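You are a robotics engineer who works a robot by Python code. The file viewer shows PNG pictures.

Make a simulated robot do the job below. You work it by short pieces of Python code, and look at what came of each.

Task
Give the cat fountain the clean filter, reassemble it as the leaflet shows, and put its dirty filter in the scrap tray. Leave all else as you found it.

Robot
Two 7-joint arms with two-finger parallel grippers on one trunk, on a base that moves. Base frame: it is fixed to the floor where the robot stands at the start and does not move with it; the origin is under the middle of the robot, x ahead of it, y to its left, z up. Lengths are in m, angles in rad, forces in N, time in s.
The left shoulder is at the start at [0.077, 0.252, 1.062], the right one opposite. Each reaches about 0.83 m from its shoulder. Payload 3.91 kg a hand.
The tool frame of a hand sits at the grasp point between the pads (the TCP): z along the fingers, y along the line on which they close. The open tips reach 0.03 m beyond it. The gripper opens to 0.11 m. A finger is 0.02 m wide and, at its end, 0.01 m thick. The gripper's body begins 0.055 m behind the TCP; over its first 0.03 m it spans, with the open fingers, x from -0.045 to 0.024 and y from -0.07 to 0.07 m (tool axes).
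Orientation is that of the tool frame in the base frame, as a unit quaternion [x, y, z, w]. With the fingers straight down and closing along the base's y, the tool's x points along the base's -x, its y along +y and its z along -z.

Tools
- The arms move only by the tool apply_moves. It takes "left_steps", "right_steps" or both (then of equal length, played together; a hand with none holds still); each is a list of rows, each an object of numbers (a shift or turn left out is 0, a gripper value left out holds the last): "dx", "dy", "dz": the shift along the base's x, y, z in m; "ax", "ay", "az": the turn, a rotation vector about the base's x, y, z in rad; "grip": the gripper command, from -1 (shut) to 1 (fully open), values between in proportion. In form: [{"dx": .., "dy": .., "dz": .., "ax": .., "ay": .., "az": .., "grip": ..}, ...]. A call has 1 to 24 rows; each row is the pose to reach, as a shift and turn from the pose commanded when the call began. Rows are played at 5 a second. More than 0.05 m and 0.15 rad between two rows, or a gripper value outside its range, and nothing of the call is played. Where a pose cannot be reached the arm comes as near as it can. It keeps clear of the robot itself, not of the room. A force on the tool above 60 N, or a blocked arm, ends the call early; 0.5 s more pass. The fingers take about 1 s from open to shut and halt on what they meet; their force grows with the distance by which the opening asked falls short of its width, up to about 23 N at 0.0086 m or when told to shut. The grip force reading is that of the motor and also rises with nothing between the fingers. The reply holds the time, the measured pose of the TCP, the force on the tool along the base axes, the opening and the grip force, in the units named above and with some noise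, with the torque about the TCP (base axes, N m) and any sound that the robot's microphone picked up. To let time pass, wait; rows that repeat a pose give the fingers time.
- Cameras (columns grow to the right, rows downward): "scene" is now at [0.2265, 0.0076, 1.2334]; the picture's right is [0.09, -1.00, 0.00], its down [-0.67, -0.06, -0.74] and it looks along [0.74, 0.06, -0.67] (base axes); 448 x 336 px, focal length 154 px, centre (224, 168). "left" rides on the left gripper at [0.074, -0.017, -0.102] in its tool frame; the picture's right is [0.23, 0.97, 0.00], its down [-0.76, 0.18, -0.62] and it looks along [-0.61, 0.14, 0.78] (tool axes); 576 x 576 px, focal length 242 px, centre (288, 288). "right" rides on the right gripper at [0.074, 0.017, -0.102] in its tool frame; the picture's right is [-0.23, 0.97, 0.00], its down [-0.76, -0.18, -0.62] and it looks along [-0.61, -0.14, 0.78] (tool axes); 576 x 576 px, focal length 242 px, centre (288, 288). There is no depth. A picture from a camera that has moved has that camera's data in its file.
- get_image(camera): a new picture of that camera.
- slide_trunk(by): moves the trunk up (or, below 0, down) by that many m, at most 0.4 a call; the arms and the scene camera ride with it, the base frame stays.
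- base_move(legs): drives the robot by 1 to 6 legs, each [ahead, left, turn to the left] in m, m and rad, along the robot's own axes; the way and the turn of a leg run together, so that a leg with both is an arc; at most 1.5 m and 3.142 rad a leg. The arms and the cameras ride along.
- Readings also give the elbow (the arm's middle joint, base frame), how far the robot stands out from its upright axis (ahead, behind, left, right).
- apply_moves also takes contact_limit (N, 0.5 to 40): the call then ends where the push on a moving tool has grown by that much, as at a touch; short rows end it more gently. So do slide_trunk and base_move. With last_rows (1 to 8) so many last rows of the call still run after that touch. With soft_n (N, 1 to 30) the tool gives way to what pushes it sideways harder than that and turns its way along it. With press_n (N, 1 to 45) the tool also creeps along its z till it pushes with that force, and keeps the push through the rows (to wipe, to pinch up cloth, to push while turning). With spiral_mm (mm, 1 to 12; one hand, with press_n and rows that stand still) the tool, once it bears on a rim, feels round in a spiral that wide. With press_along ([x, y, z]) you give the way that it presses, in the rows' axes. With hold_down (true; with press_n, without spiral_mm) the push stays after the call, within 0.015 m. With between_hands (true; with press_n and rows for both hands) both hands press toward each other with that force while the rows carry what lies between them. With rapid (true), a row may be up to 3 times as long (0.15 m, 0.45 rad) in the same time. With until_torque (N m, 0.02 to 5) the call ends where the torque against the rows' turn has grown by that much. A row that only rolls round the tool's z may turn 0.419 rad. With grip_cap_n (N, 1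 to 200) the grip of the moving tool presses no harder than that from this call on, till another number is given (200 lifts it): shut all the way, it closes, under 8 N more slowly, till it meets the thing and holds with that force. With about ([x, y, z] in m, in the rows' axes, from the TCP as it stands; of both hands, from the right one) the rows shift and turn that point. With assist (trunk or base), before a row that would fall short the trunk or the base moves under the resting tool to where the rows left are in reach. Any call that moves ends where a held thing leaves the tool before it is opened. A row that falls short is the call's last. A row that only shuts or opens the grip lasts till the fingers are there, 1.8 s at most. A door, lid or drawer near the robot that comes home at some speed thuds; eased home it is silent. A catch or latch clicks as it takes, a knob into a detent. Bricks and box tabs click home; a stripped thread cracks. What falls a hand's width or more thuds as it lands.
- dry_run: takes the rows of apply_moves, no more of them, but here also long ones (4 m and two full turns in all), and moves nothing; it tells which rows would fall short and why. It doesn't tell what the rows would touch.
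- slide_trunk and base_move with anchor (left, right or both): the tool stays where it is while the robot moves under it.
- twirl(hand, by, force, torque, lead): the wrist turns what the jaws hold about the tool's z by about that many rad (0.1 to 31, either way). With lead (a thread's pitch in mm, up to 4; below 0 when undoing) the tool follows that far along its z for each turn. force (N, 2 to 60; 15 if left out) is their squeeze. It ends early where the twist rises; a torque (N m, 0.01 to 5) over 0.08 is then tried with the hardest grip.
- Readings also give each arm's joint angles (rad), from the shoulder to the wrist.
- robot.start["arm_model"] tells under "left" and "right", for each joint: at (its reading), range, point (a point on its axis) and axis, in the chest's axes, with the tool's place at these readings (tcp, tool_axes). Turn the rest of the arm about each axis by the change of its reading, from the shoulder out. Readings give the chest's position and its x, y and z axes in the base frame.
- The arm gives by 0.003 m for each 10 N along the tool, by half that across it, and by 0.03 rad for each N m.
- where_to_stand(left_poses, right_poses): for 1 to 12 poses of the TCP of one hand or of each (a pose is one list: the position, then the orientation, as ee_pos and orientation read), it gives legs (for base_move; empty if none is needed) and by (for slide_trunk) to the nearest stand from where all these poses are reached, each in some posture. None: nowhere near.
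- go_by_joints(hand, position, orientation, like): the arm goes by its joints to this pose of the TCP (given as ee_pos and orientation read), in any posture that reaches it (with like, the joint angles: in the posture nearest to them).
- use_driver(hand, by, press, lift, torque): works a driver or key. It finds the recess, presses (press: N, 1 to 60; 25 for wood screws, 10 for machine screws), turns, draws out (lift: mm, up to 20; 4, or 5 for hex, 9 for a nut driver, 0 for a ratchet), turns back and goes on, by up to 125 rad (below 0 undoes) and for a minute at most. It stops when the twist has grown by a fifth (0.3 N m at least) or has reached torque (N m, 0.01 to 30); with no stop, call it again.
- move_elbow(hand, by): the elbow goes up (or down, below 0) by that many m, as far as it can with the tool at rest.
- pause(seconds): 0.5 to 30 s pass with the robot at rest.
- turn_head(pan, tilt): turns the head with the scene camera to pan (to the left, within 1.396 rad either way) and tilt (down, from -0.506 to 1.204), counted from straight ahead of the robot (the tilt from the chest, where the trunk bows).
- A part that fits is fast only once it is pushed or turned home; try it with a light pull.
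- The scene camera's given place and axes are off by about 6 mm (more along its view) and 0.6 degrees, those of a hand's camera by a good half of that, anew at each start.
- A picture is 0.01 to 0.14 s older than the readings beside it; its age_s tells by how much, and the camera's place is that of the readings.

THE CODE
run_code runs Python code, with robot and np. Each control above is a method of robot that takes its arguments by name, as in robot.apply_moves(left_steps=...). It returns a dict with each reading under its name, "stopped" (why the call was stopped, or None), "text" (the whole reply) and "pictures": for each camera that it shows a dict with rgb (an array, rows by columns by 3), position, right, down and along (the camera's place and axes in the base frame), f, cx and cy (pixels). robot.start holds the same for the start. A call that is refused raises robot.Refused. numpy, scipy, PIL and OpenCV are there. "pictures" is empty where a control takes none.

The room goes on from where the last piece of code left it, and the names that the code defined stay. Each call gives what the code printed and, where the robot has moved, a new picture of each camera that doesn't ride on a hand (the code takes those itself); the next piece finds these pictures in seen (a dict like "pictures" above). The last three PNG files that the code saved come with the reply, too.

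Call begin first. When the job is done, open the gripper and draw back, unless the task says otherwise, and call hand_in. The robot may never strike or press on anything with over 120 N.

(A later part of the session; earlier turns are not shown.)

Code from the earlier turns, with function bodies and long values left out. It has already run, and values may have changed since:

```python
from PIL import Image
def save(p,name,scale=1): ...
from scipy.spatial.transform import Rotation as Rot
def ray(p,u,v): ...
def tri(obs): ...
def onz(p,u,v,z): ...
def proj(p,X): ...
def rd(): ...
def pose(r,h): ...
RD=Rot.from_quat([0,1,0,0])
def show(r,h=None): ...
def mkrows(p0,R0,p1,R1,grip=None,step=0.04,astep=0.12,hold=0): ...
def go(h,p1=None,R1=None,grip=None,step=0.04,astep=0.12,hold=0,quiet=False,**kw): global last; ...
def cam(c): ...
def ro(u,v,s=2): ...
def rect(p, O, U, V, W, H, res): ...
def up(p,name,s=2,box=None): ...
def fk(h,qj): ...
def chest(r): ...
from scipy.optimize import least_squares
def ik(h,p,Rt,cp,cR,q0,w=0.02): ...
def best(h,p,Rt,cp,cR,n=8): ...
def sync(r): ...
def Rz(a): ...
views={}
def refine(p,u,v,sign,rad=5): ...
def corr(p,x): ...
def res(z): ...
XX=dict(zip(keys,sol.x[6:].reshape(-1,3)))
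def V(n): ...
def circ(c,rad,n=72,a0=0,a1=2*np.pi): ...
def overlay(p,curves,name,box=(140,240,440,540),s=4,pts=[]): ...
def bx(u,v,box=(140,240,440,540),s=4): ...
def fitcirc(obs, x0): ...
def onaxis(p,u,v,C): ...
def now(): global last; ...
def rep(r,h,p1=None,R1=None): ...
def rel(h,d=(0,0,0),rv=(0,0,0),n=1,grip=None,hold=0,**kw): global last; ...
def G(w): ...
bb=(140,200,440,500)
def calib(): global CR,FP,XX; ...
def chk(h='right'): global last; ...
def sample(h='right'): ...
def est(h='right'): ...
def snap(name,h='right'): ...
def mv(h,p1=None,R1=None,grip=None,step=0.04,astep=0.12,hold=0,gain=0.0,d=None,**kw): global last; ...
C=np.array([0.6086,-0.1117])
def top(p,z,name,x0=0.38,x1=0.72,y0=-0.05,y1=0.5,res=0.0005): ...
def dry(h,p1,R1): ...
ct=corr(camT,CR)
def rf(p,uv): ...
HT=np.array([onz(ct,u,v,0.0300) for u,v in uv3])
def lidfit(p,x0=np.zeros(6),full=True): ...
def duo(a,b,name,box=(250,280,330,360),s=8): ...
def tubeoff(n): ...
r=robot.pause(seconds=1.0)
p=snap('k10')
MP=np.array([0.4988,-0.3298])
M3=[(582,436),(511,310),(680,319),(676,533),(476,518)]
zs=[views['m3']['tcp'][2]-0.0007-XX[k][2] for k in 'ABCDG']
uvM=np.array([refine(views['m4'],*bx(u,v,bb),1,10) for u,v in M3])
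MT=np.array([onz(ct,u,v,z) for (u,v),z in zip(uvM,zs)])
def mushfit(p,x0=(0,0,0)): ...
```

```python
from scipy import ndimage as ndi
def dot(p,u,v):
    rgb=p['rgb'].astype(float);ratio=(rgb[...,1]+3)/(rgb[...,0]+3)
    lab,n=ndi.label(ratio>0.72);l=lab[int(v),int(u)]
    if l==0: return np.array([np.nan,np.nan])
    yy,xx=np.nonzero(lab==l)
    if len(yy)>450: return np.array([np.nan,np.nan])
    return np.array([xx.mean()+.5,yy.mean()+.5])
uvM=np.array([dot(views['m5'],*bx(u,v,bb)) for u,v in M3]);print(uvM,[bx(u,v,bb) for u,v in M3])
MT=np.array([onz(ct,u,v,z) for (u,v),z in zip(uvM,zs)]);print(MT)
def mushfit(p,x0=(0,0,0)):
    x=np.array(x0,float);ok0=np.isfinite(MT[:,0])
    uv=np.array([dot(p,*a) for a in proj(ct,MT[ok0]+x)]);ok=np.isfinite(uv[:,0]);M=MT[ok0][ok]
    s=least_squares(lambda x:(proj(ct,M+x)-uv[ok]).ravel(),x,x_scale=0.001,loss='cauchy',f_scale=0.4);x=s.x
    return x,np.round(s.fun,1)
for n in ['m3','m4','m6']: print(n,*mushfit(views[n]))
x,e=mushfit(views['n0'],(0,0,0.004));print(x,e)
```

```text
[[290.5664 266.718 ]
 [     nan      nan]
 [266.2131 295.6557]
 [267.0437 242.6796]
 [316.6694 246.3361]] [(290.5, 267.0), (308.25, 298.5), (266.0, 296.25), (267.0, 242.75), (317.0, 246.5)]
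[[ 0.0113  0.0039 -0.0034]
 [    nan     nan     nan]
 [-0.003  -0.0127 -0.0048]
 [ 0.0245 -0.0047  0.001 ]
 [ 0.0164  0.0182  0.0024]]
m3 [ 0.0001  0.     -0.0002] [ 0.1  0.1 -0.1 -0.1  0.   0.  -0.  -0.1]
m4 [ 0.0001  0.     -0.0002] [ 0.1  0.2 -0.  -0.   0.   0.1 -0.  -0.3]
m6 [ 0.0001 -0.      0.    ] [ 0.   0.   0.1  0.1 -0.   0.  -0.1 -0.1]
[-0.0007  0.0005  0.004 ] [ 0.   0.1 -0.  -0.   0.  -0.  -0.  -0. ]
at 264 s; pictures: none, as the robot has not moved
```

```python
mv('right',d=RD.apply(x),step=0.002,hold=2)
mv('right',grip=G(0.062),hold=2)
mv('right',grip=-1,hold=4,grip_cap_n=20)
print(*mushfit(snap('n1')))
mv('right',d=(0,0,0.02),step=0.007,hold=1)
mv('right',[*MP,1.055],RD,step=0.03,gain=0.3)
mv('right',[*C,1.055],RD,step=0.03,hold=1,gain=0.3)
mv('right',[*C,1.032],RD,step=0.006,hold=2,gain=0.3,contact_limit=3)
p=snap('n2');print(*mushfit(p))
def lidfit2(p,x0,Rfix):
    # tilt fixed from the readings; use only holes that are seen
    c0=np.array([0,0,0.03]);x=np.array(x0,float)
    tf=lambda x:Rot.from_rotvec([Rfix[0],Rfix[1],x[3]]).apply(HT-c0)+c0+x[:3]
    g=p['rgb'][...,0].astype(float)
    for it in range(4):
        pr=proj(ct,tf(x));uv=np.array([rf(p,a) for a in pr])
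        ok=np.array([ (g[int(v)-6:int(v)+7,int(u)-6:int(u)+7]>g[int(v),int(u)]+25).mean()>0.75 for u,v in uv])
        s=least_squares(lambda x:(proj(ct,tf(x))-uv)[ok].ravel(),x,x_scale=0.001,loss='cauchy',f_scale=0.3);x=s.x
    return x,ok.sum(),np.median(np.abs(s.fun))
for n,dz,dx in [('m3',0.026,-0.0015),('m4',0.076,-0.001),('l0',0.0705,0),('k12',0.073,-0.003),('n2',0.053,-0.0015)]:
    print(n,views[n]['tcp'],(views[n]['R']*RD.inv()).as_rotvec(),*lidfit2(views[n],[dx,0,dz,0],[0,0]))
up(p,'a.png',4,(140,200,440,500))
up(snap('o28','left'),'b.png',8,(230,290,380,440))
```

```text
right est [ 0.499  -0.3286  0.8961] err [-0.3  0.6  0.1] [-0.     0.001 -0.002] F [0.0, -0.4, 0.1] M [-0.01, 0.0, -0.01] w 0.0853 ff 0.1 stopped None
    > right_mean force: [-0.01, 0.31, 0.26]
right est [ 0.499  -0.3287  0.8961] err [-0.3  0.6  0.1] [ 0.     0.001 -0.002] F [-0.7, 0.3, 0.4] M [0.02, 0.0, -0.03] w 0.0624 ff 0.0 stopped None
    > right_mean force: [-0.12, 0.0, -0.11]
right est [ 0.4991 -0.3287  0.8961] err [-0.2  0.5  0. ] [-0.     0.    -0.002] F [-0.1, -0.2, -0.2] M [-0.01, 0.01, 0.02] w 0.0546 ff 18.2 stopped None
    > right_mean force: [0.03, -0.02, 0.04]
[ 0.0006 -0.0002  0.0001] [ 0.1 -0.   0.   0.1 -0.   0.1 -0.1 -0.3]
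right est [ 0.4997 -0.3289  0.9152] err [ 0.4  0.4 -0.8] [ 0.001  0.001 -0.002] F [0.1, -0.1, 0.8] M [-0.02, 0.0, 0.02] w 0.0546 ff 17.6 stopped None
right est [ 0.501  -0.3312  1.0565] err [ 2.2 -1.4  1.5] [-0.001  0.002 -0.004] F [0.0, 0.1, -0.6] M [-0.01, -0.03, -0.03] w 0.0546 ff 17.8 stopped None
right est [ 0.6073 -0.1127  1.0544] err [-1.3 -1.  -0.6] [-0.     0.001 -0.003] F [-0.4, -0.6, -0.7] M [0.0, -0.02, 0.03] w 0.0546 ff 18.0 stopped None
right est [ 0.6088 -0.1121  1.0314] err [ 0.2 -0.4 -0.6] [-0.001  0.001 -0.004] F [-0.2, 0.0, -1.2] M [-0.01, 0.02, 0.0] w 0.0546 ff 17.9 stopped None
    > right_mean force: [0.06, 0.49, -0.8]
[ 0.0007 -0.0002  0.0001] [ 0.1  0.2  0.1 -0.  -0.1  0.1 -0.1 -0.3]
m3 [ 0.6082 -0.1121  1.0054] [-0.0003 -0.0014 -0.0018] [-0.0019 -0.0001  0.0255  0.0006] 18 0.04330783388907378
m4 [ 0.6092 -0.1117  1.0548] [ 0.0008 -0.0005 -0.0011] [-0.0011  0.0001  0.0755  0.0012] 20 0.06744983628485102
l0 [ 0.6098 -0.1114  1.0492] [-0.0005 -0.0012 -0.0015] [-0.0009 -0.0001  0.0697  0.0006] 24 0.05912994132116012
k12 [ 0.6067 -0.1112  1.0524] [0.0047 0.0003 0.0026] [-0.0032 -0.0002  0.0727  0.0011] 24 0.06434468947176697
n2 [ 0.6088 -0.1121  1.0314] [-0.001   0.0008 -0.004 ] [-0.0016  0.0004  0.052  -0.0022] 20 0.04410814588914036
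at 275 s; pictures: scene, a.png, b.png
```

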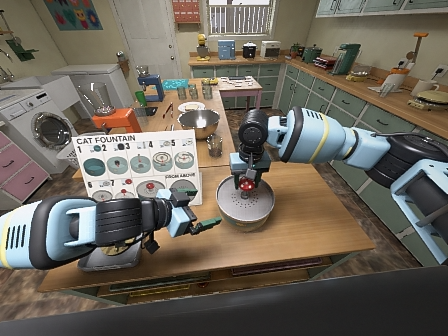

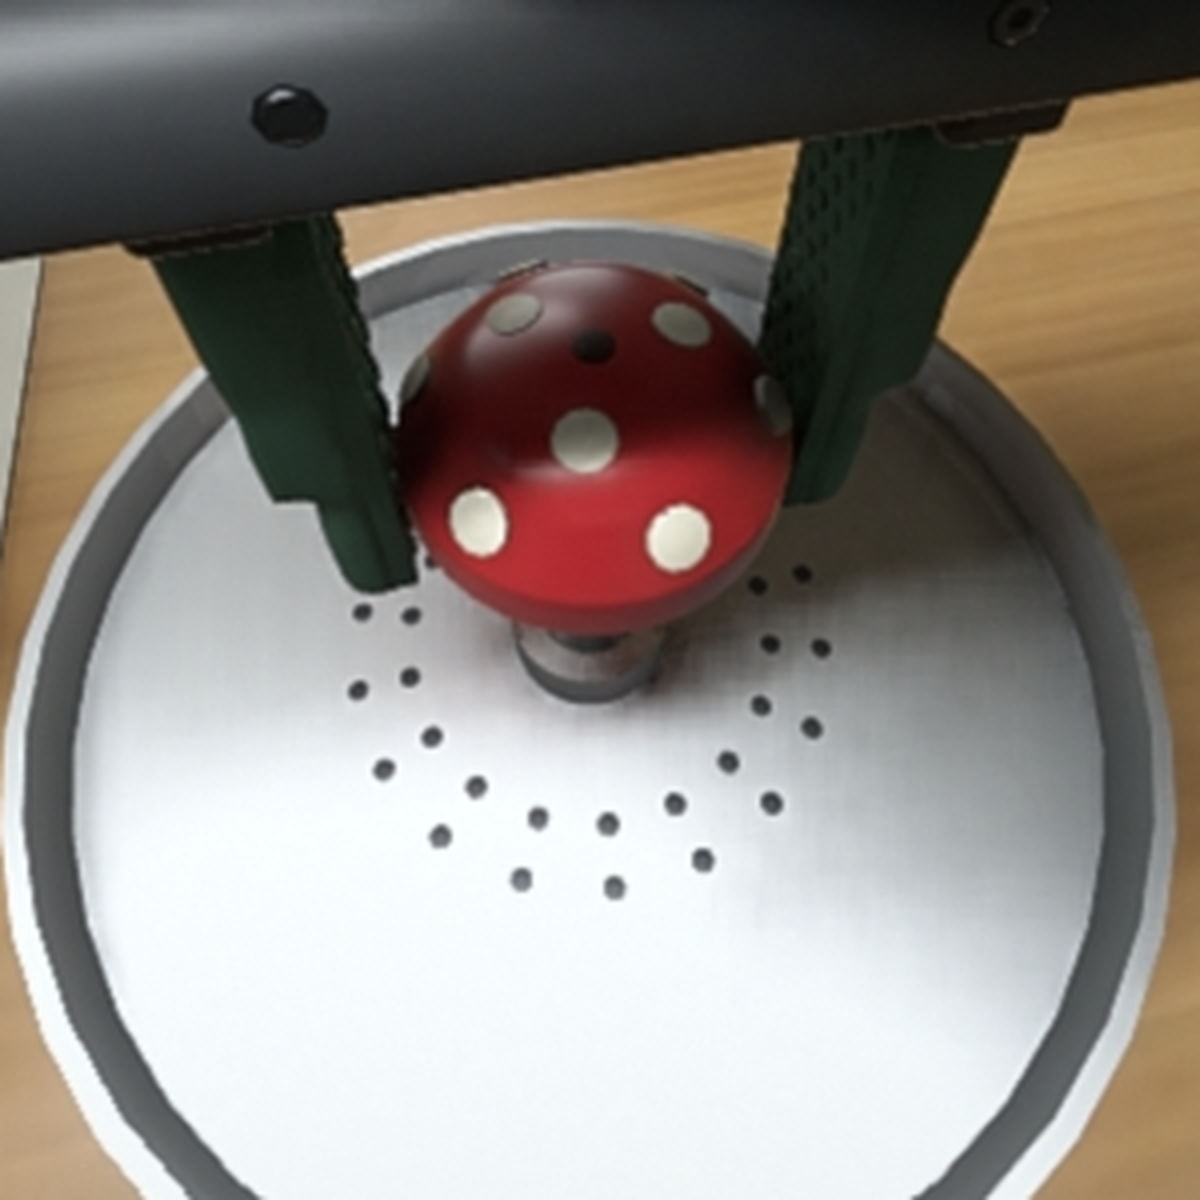

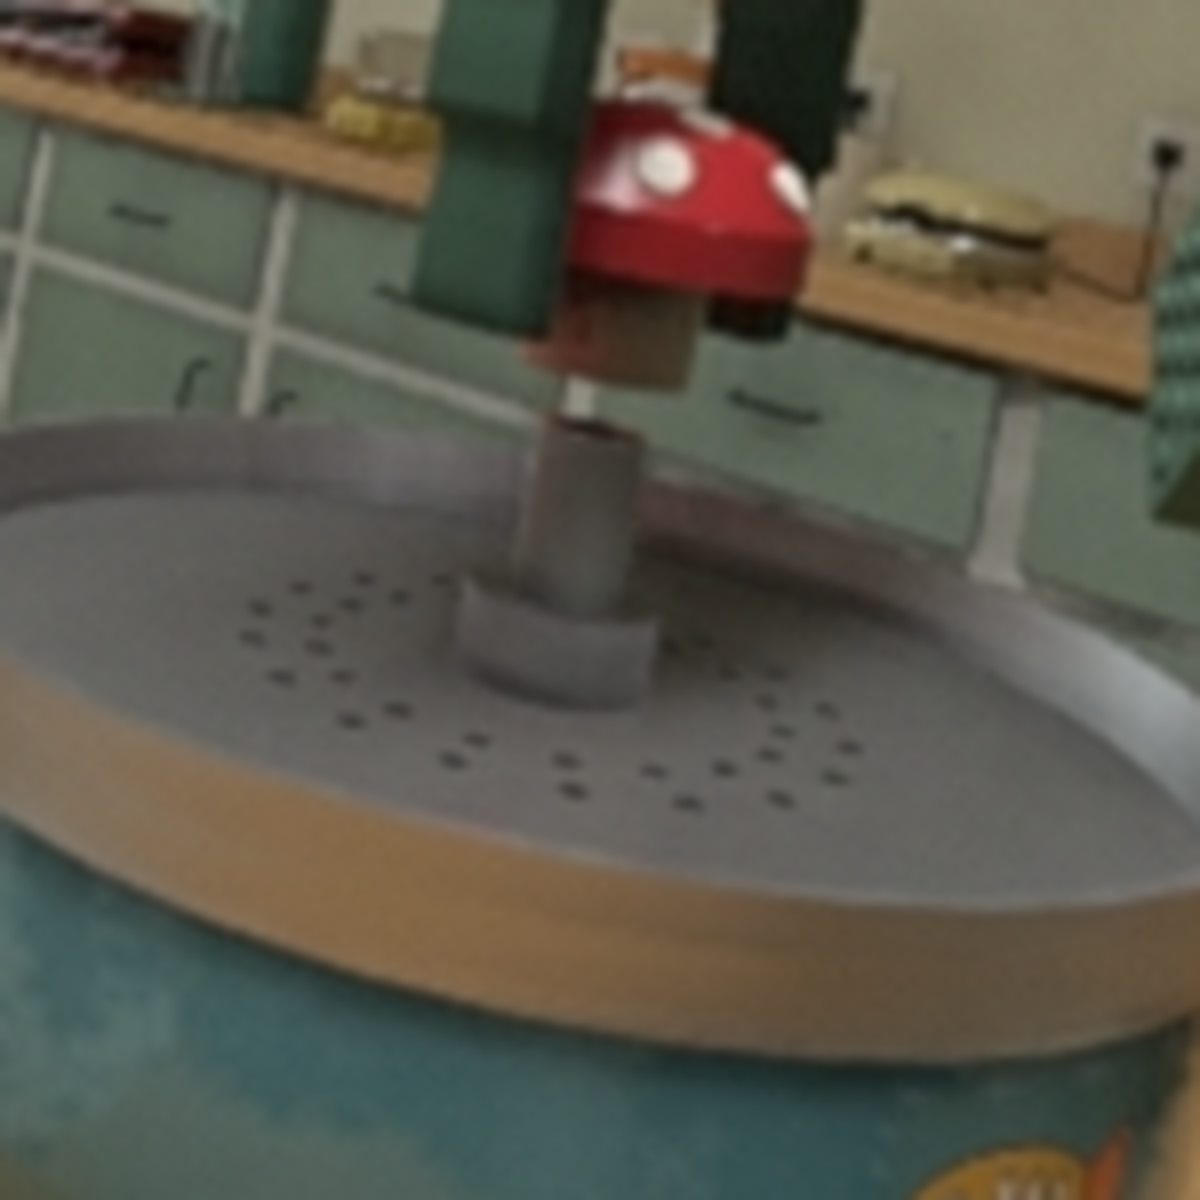

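```python
mv('right',d=(0.0003,0.0007,0),hold=2)
mv('right',d=(0,0,-0.005),step=0.002,hold=2)
p=snap('n3');xm,_=mushfit(p);xl=lidfit2(p,[-0.0015,0,0.047,0],[0,0]);print(xm,xl,'off',xl[0][:3]-xm-[-0.002,-0.0001,0.0257])
```

```text
right est [ 0.6089 -0.1101  1.0321] err [-0.1  1.   0.2] [-0.001  0.001 -0.002] F [0.4, -0.5, 0.0] M [0.0, 0.02, 0.0] w 0.0546 ff 18.2 stopped None
    > right_mean force: [0.49, 0.37, -0.29]
right est [ 0.6101 -0.1108  1.0276] err [1.2 0.3 0.8] [-0.     0.001 -0.002] F [-0.5, -0.3, -0.7] M [-0.02, 0.0, -0.01] w 0.0546 ff 18.2 stopped None
    > right_mean force: [-0.14, 0.39, -0.04]
[ 0.0007 -0.0001 -0.0001] (array([-0.0007, -0.0004,  0.0481, -0.0025]), np.int64(19), np.float64(0.04900575701668686)) off [ 0.0006 -0.0001  0.0225]
at 276 s; pictures: scene
```

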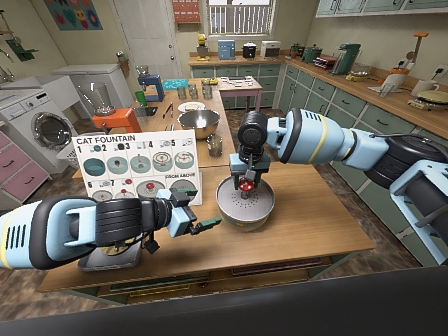

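```python
mv('right',d=(-0.0005,0,0),hold=2)
r=mv('right',d=(0,0,-0.016),step=0.001,hold=3,contact_limit=3.0)
def moff(n,dz):
    p=snap(n);xm,_=mushfit(p);xl=lidfit2(p,[-0.0013,0,p['tcp'][2]-0.9797,0],[0,0]);o=xl[0][:3]-xm-[-0.002,-0.0001,0.0257];print('mush in hand',xm,xl[1:],'off',o);return o
o=moff('n4',0)
up(snap('o29','left'),'b.png',8,(230,290,380,440))
```

```text
right est [ 0.6101 -0.111   1.0276] err [1.7 0.2 0.8] [-0.001  0.001 -0.002] F [-0.3, 0.2, -0.3] M [-0.01, -0.02, -0.03] w 0.0546 ff 18.0 stopped None
    > right_mean force: [-0.51, -0.15, 0.14]
right est [ 0.6092 -0.1118  1.0102] err [ 0.8 -0.7 -0.6] [ 0.     0.001 -0.002] F [0.8, -0.7, -0.5] M [-0.01, 0.0, 0.01] w 0.0546 ff 17.8 stopped None
    > right_mean force: [0.31, -0.12, -0.05]
mush in hand [ 0.0006 -0.0002  0.0001] (np.int64(19), np.float64(0.03231049281234277)) off [0.0002 0.0008 0.005 ]
at 281 s; pictures: scene, b.png
```

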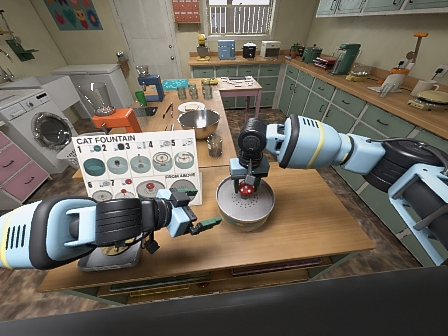

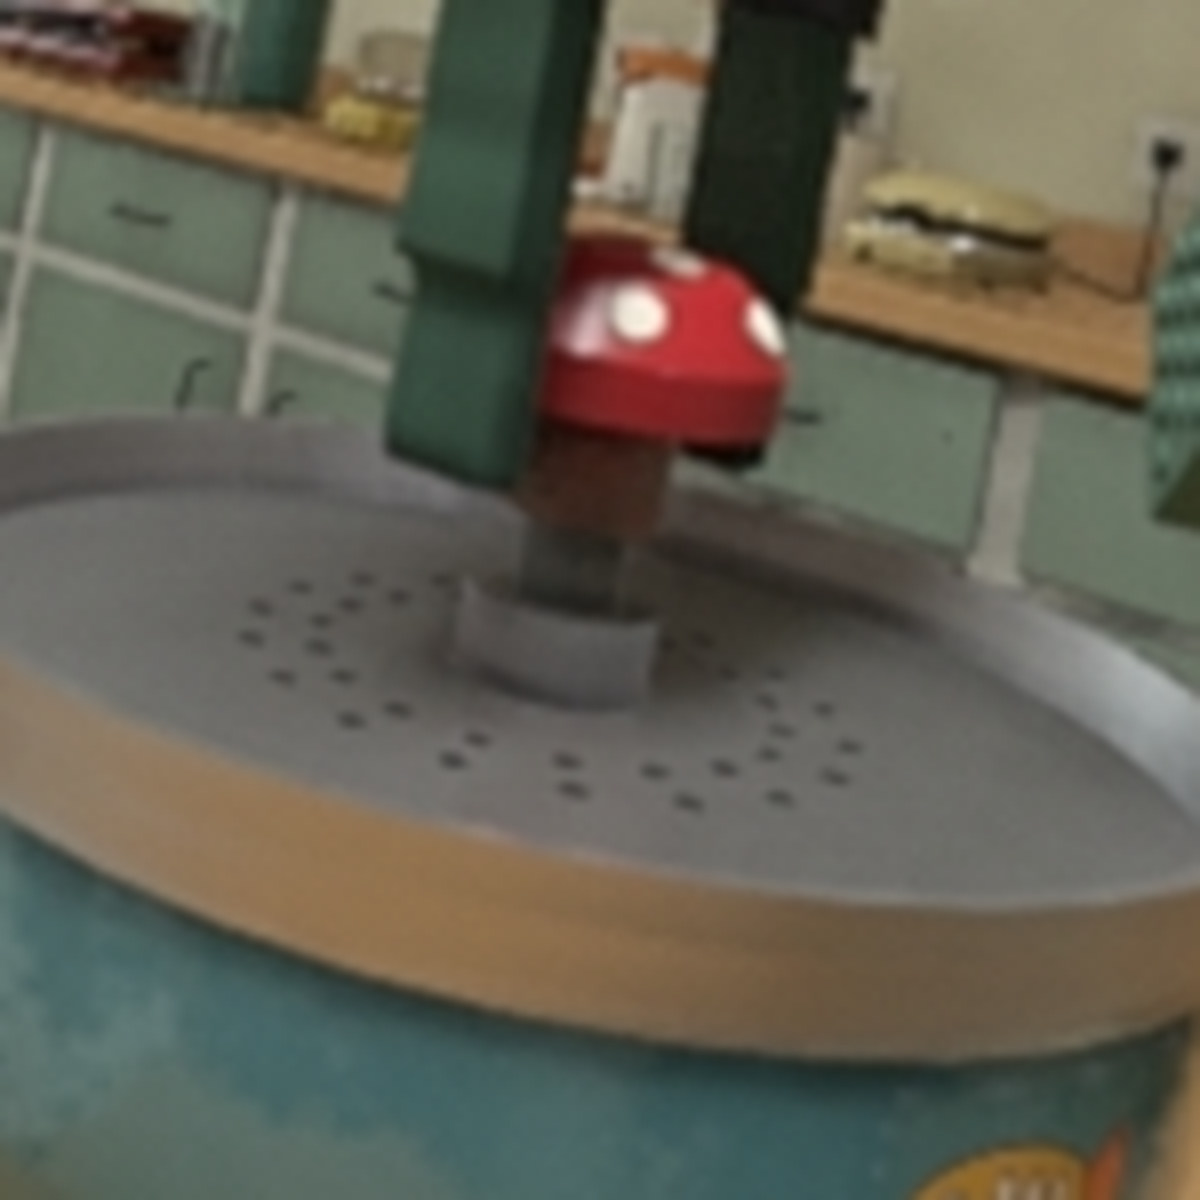

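```python
mv('right',d=(0,0.0005,0),hold=2)
r=mv('right',d=(0,0,-0.009),step=0.0006,hold=3,contact_limit=12.0)
r=robot.pause(seconds=0.8);last=r;rep(r,'right')
o=moff('n5',0)
up(snap('o30','left'),'b.png',8,(230,290,380,440))
```

```text
right est [ 0.6084 -0.111   1.0102] err [-0.1 -0.4 -0.7] [ 0.     0.001 -0.003] F [0.8, 0.2, -0.4] M [0.01, 0.0, 0.0] w 0.0546 ff 18.2 stopped None
    > right_mean force: [-0.28, -0.06, -0.27]
right est [ 0.6093 -0.1108  1.0052] err [ 0.9 -0.2  3.3] [-0.006  0.001 -0.003] F [-0.6, -2.8, 7.8] M [-0.17, 0.07, 0.0] w 0.0546 ff 17.6 stopped None
    > right_mean force: [-0.89, -2.54, 7.09]
    > heard: snap
right pos [ 0.6102 -0.1108  1.0051]  F [-0.2, -3.2, 7.8] M [-0.16, 0.06, 0.0] w 0.0546 ff 18.4 stopped None
    > left_mean force: [-0.03, 0.03, 0.0]
    > right_mean force: [-1.03, -3.26, 6.67]
mush in hand [ 0.0006 -0.0002 -0.    ] (np.int64(18), np.float64(0.04654896752373361)) off [-0.0001  0.0003 -0.    ]
at 287 s; pictures: scene, b.png
```

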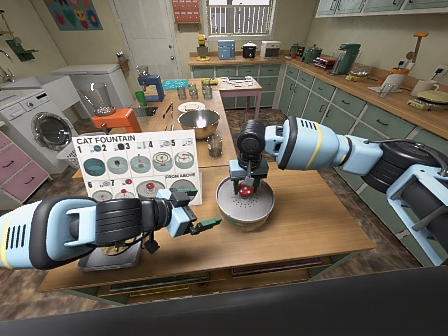

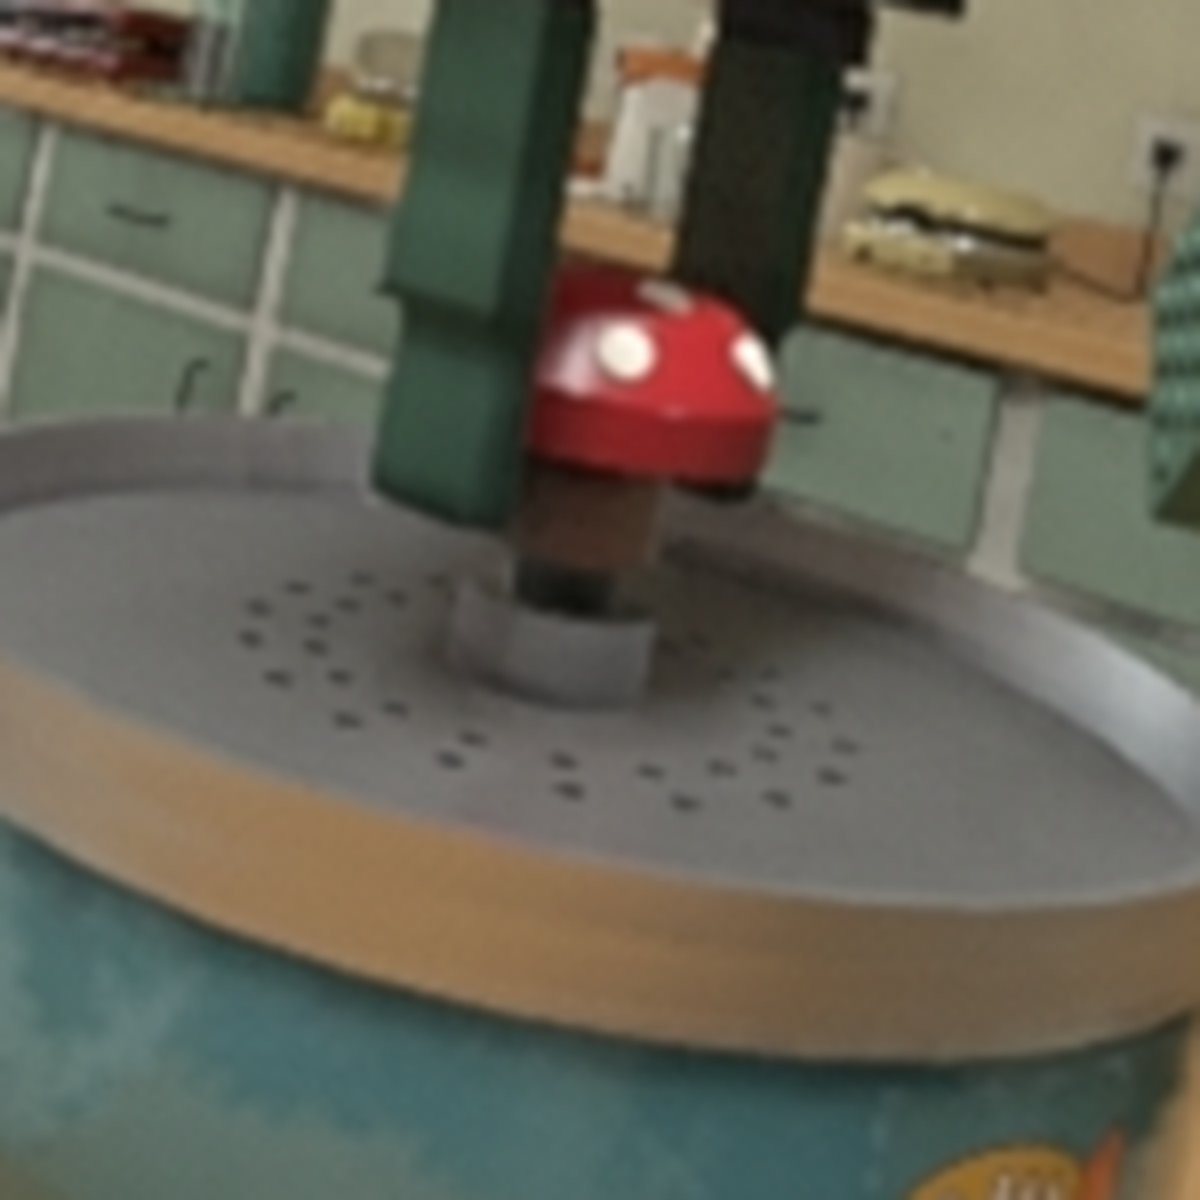

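```python
mv('right',d=(0,-0.0006,0.002),step=0.0007,hold=5)
mv('right',d=(0,0,0.0007),hold=5)
mv('right',d=(0,0,0.0006),hold=5)
o=moff('n6',0)
```

```text
right est [ 0.609  -0.1114  1.0049] err [ 0.6 -0.2  1.1] [-0.005  0.001 -0.002] F [-0.1, -2.0, 2.4] M [-0.16, 0.02, -0.01] w 0.0546 ff 18.4 stopped None
    > right_mean force: [-0.42, -1.66, 2.08]
right est [ 0.609  -0.1115  1.0049] err [ 0.6 -0.3  0.4] [-0.005  0.001 -0.002] F [-0.4, -1.5, 2.8] M [-0.11, 0.03, 0.0] w 0.0546 ff 18.1 stopped None
    > right_mean force: [-0.28, -1.55, 2.8]
right est [ 0.6096 -0.1116  1.0047] err [ 1.1 -0.4 -0.4] [-0.006  0.003 -0.002] F [-1.6, -2.6, 1.2] M [-0.1, 0.04, 0.01] w 0.0546 ff 17.7 stopped None
    > right_mean force: [-2.07, -2.36, 0.66]
mush in hand [ 0.0006 -0.0002  0.    ] (np.int64(18), np.float64(0.048758618619515914)) off [-0.0002  0.0006  0.    ]
at 291 s; pictures: scene
```

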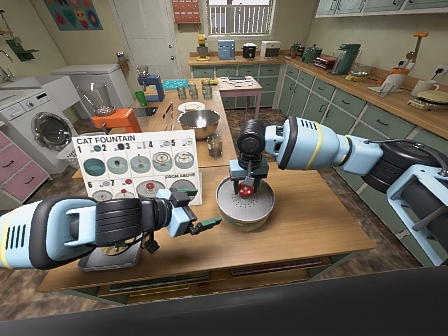

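```python
r=mv('right',d=(-0.0005,-0.0005,0.0007),hold=5)
if r['right_mean force'][2]>-1.0: r=mv('right',d=(0,0,0.0005),hold=5)
o=moff('n7',0)
```

```text
right est [ 0.6088 -0.1116  1.0052] err [ 0.9  0.1 -0.6] [-0.005  0.001 -0.002] F [-0.7, 0.0, -2.8] M [-0.1, 0.03, 0.0] w 0.0546 ff 17.7 stopped None
    > right_mean force: [-0.45, -0.54, -2.89]
mush in hand [ 0.0006 -0.0001 -0.    ] (np.int64(18), np.float64(0.0492792579873651)) off [-0.0002  0.0007  0.0001]
at 292 s; pictures: scene
```

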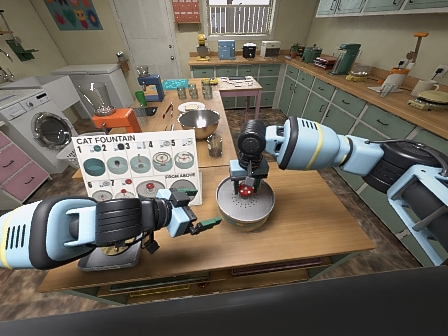

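```python
mv('right',d=(0,0,-0.0012),hold=4)
mv('right',grip=G(0.064),hold=3)
mv('right',grip=1.0,hold=3,grip_cap_n=200)
mv('right',[*C,1.06],RD,step=0.015,gain=0.3)
mv('right',[0.6223,-0.1222,1.1102],RD,hold=2,gain=0.3)
p=snap('z0')
overlay(V('z0'),[circ([0.6084,-0.112,0.9621],0.1035)],'a.png',box=(140,270,440,570),pts=[XX[k] for k in ['hole','A','B','C','D','G']])
snap('o31','left')
ims=[np.array(Image.fromarray(views[n]['rgb']).rotate(180).crop((190,290,400,530)).resize((630,720),Image.LANCZOS)) for n in ('o0','o31')]
Image.fromarray(np.hstack(ims)).save('b.png')
```

```text
right est [ 0.6088 -0.1116  1.0053] err [0.8 0.2 0.6] [-0.003  0.001 -0.002] F [-0.6, 0.0, 0.2] M [-0.1, 0.01, -0.02] w 0.0546 ff 18.1 stopped None
    > right_mean force: [-0.53, -0.09, -0.64]
right est [ 0.6087 -0.1116  1.0051] err [0.8 0.2 0.5] [-0.003  0.001 -0.002] F [0.0, -0.4, -1.0] M [0.01, 0.05, 0.02] w 0.0636 ff 0.1 stopped None
    > right_mean force: [-0.03, 0.03, -0.16]
right est [ 0.6087 -0.1116  1.0051] err [0.8 0.1 0.5] [-0.003  0.001 -0.003] F [0.5, -0.8, 0.8] M [-0.02, 0.0, 0.01] w 0.1101 ff 0.0 stopped None
    > right_mean force: [0.34, -0.01, 0.05]
right est [ 0.6088 -0.1127  1.06  ] err [ 0.2 -1.   0. ] [-0.002  0.002 -0.004] F [0.1, -0.6, -0.5] M [0.0, -0.02, 0.05] w 0.1101 ff 0.0 stopped None
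right est [ 0.6237 -0.1221  1.1102] err [1.4 0.1 0. ] [-0.002  0.002 -0.005] F [-0.1, -0.2, 0.1] M [0.03, 0.0, 0.01] w 0.1101 ff 0.1 stopped None
    > right_mean force: [0.21, -0.28, 0.52]
at 298 s; pictures: scene, a.png, b.png
```

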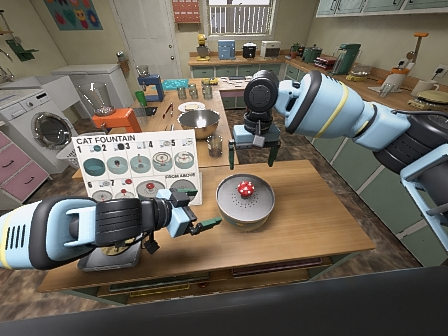

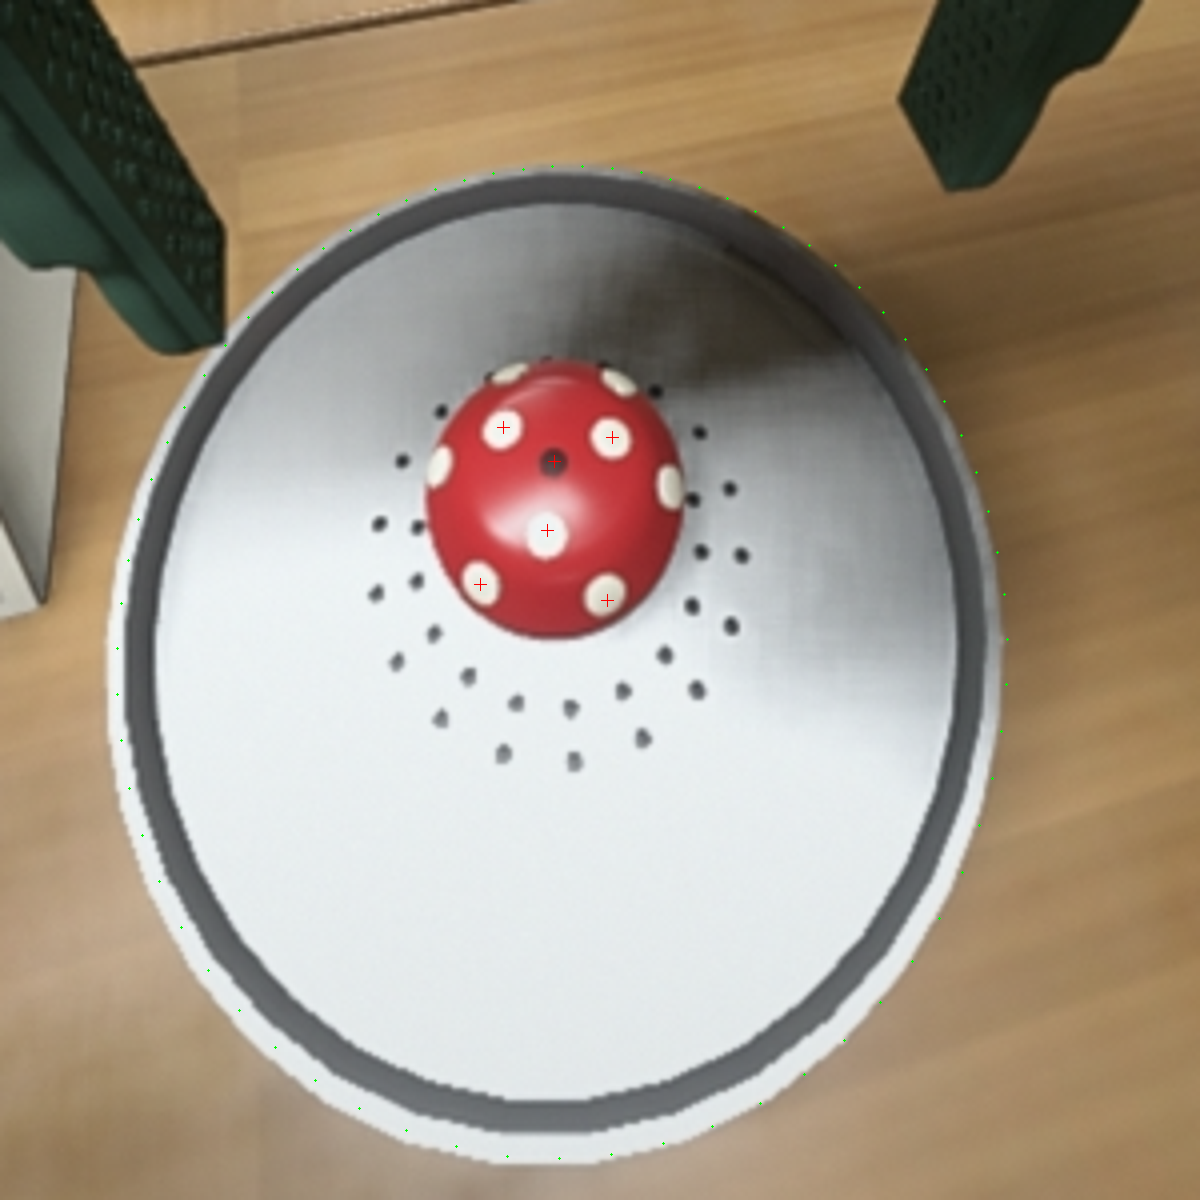

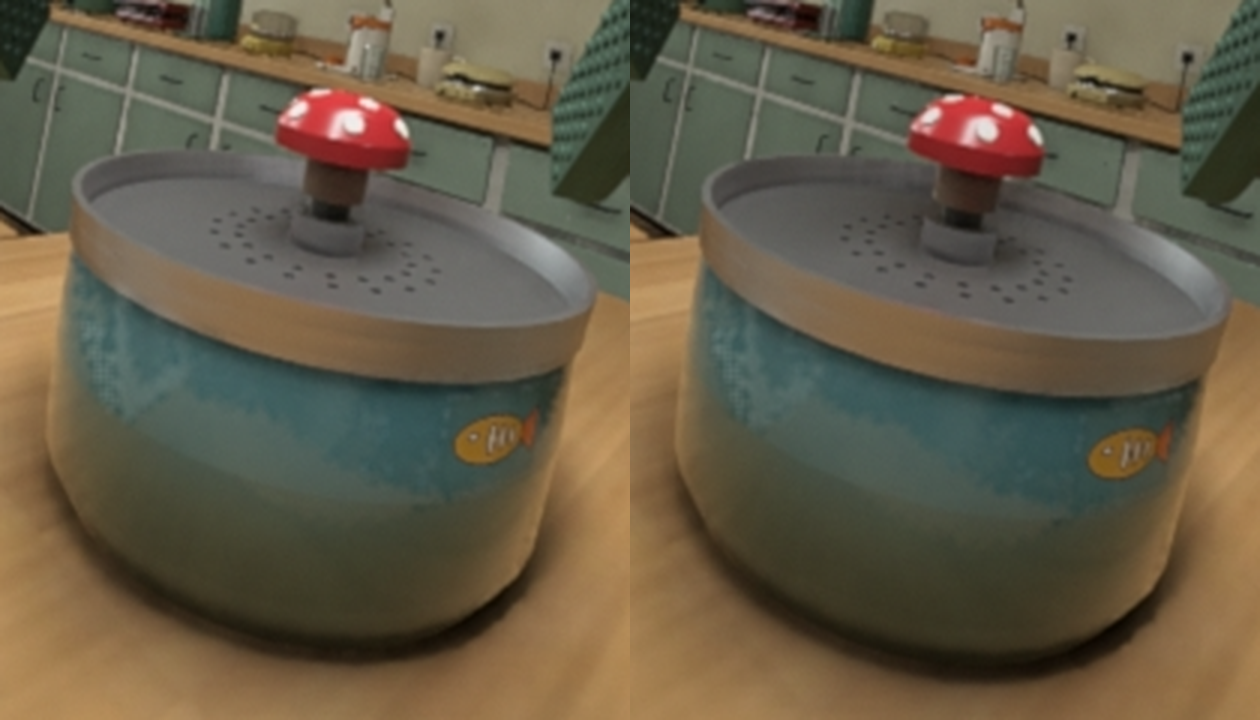

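```python
tp,tR=[0.585,0.16,1.10],Rz(-0.6)*Rot.from_rotvec([0,-0.5,0])*RD
mv('left',tp,tR);mv('left',[0.54,0.40,1.18],Rot.from_rotvec([0,-0.1,0])*RD)
if dry('right',[0.54,-0.36,1.2],RD): mv('right',[0.54,-0.36,1.2],RD)
r=robot.pause(seconds=2.0);print(r['text'])
save(cam('scene'),'s.png',3)
up(snap('o32','left'),'a.png',1.5)
```

```text
left est [0.586  0.1593 1.1023] err [ 1.  -0.7  2.3] [-0.005  0.     0.004] F [-0.4, -0.5, -0.1] M [-0.02, 0.01, -0.02] w 0.11 ff 0.0 stopped None
left est [0.542  0.4013 1.1819] err [2.  1.3 1.9] [-0.002 -0.    -0.   ] F [-0.2, 0.1, 0.6] M [0.01, -0.03, 0.01] w 0.11 ff 0.0 stopped None
every row is in reach
right est [ 0.5407 -0.3608  1.2   ] err [ 0.7 -0.8 -0. ] [ 0.002 -0.005  0.004] F [-1.2, -0.5, -0.4] M [0.0, 0.03, 0.02] w 0.1101 ff 0.0 stopped None
time_s: 305.6
left_ee_pos: [0.5424, 0.4014, 1.1823]
left_orientation: [0.0, 0.999, -0.001, 0.05]
left_force: [0.5, -0.1, -0.5]
left_mean force: [0.04, 0.07, 0.0]
left_moment: [-0.05, 0.03, -0.01]
left_grip_width: 0.11
left_finger_force: 0.0
left_joint angles: [1.988, 1.288, -1.267, 1.953, -1.424, 1.883, -2.449]
left_elbow: [0.2949, 0.5628, 1.2492]
right_ee_pos: [0.5402, -0.3613, 1.1993]
right_orientation: [-0.002, 1.0, 0.0, 0.003]
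right_force: [-0.6, -0.7, 0.8]
right_mean force: [-0.11, -0.01, -0.12]
right_moment: [0.02, 0.0, 0.02]
right_grip_width: 0.1101
right_finger_force: 0.0
right_joint angles: [2.054, 1.159, -1.302, 1.918, 1.817, -1.963, 0.813]
right_elbow: [0.3266, -0.5436, 1.2619]
trunk travel left (down, up): [-0.476, 0.038]
robot x, y, heading: [0.1385, -0.0037, -0.011]
stands out: [0.452, 0.28, 0.634, 0.618]
chest position: [0.1543, -0.0001, 1.229]
chest axes: [[0.9623, -0.0022, -0.272], [0.0023, 1.0, 0.0], [0.272, -0.0006, 0.9623]]
head pan, tilt: [-0.099, 0.749]
at 306 s; pictures: scene, s.png, a.png
```

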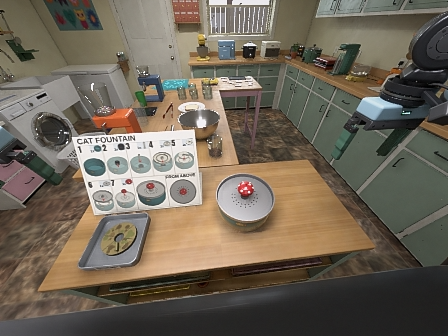

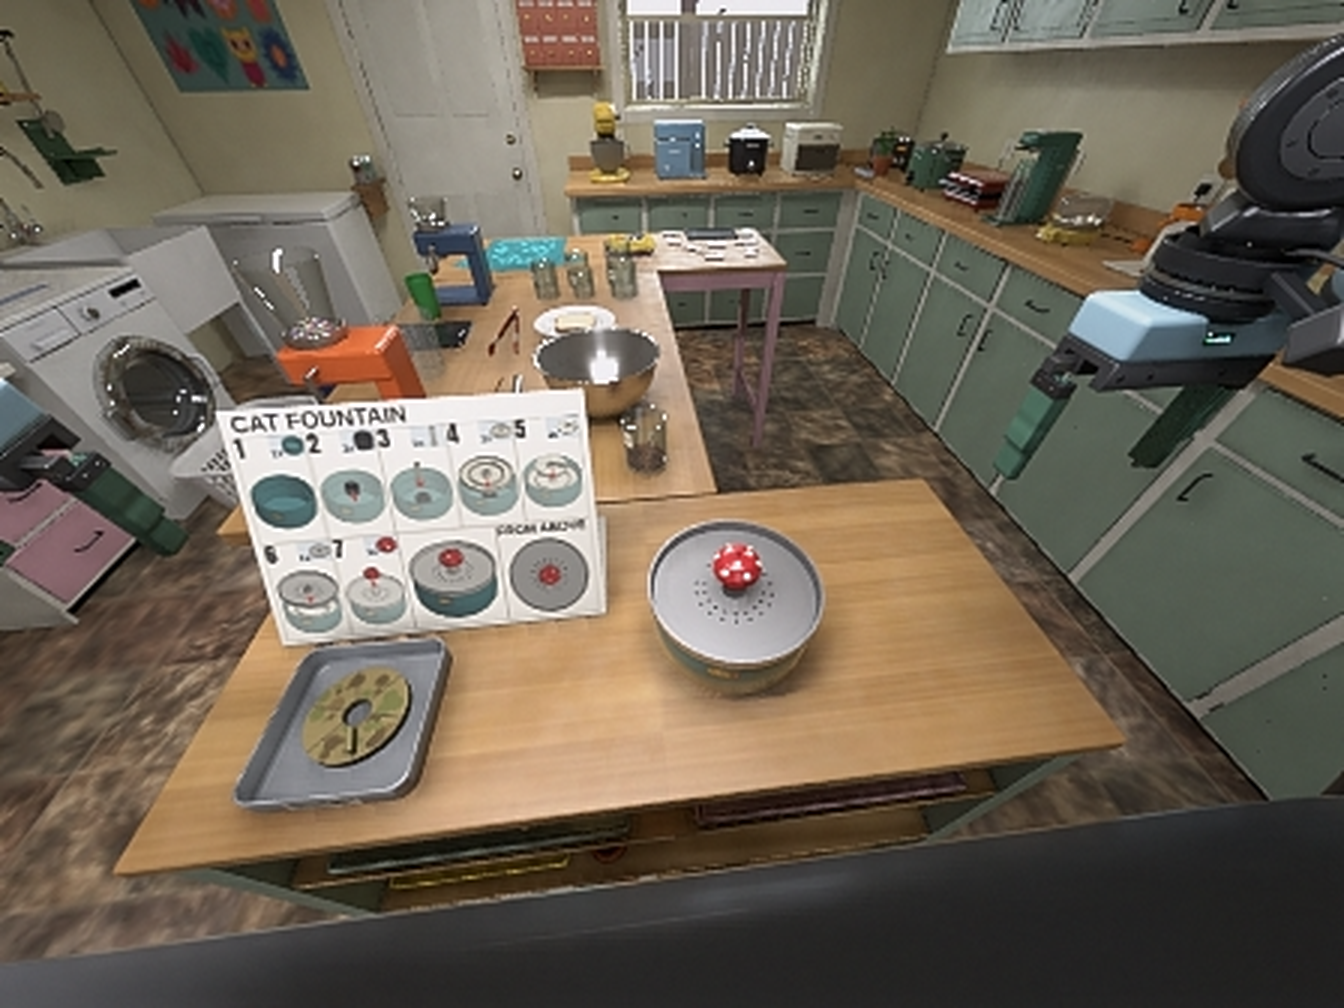

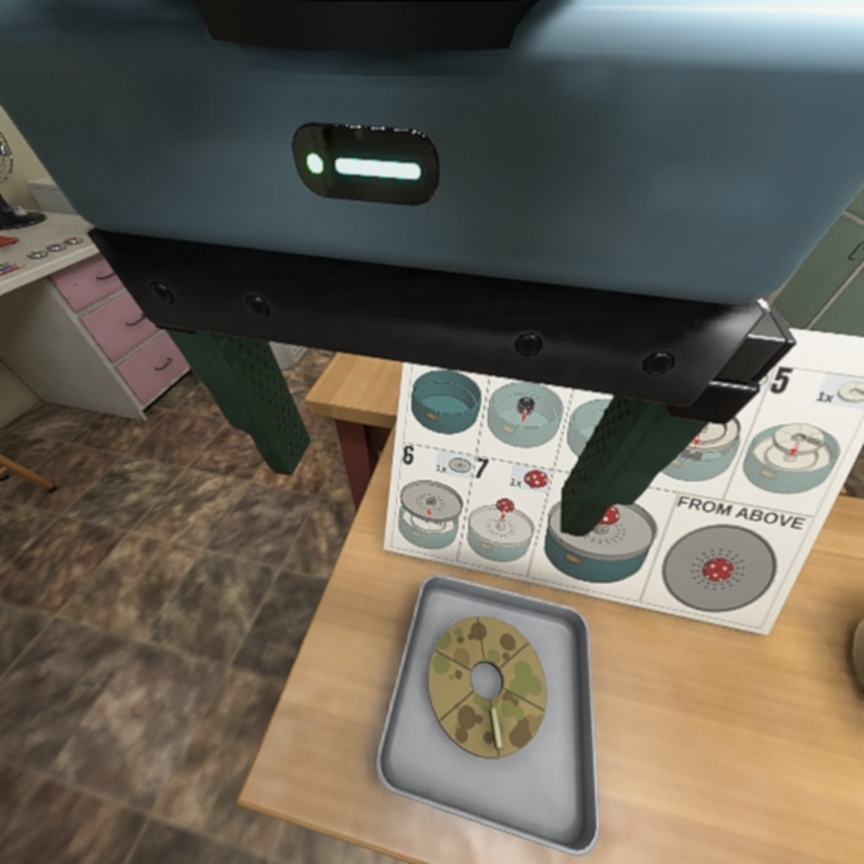

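Request:
hand_in()

```text
Handed in.
```

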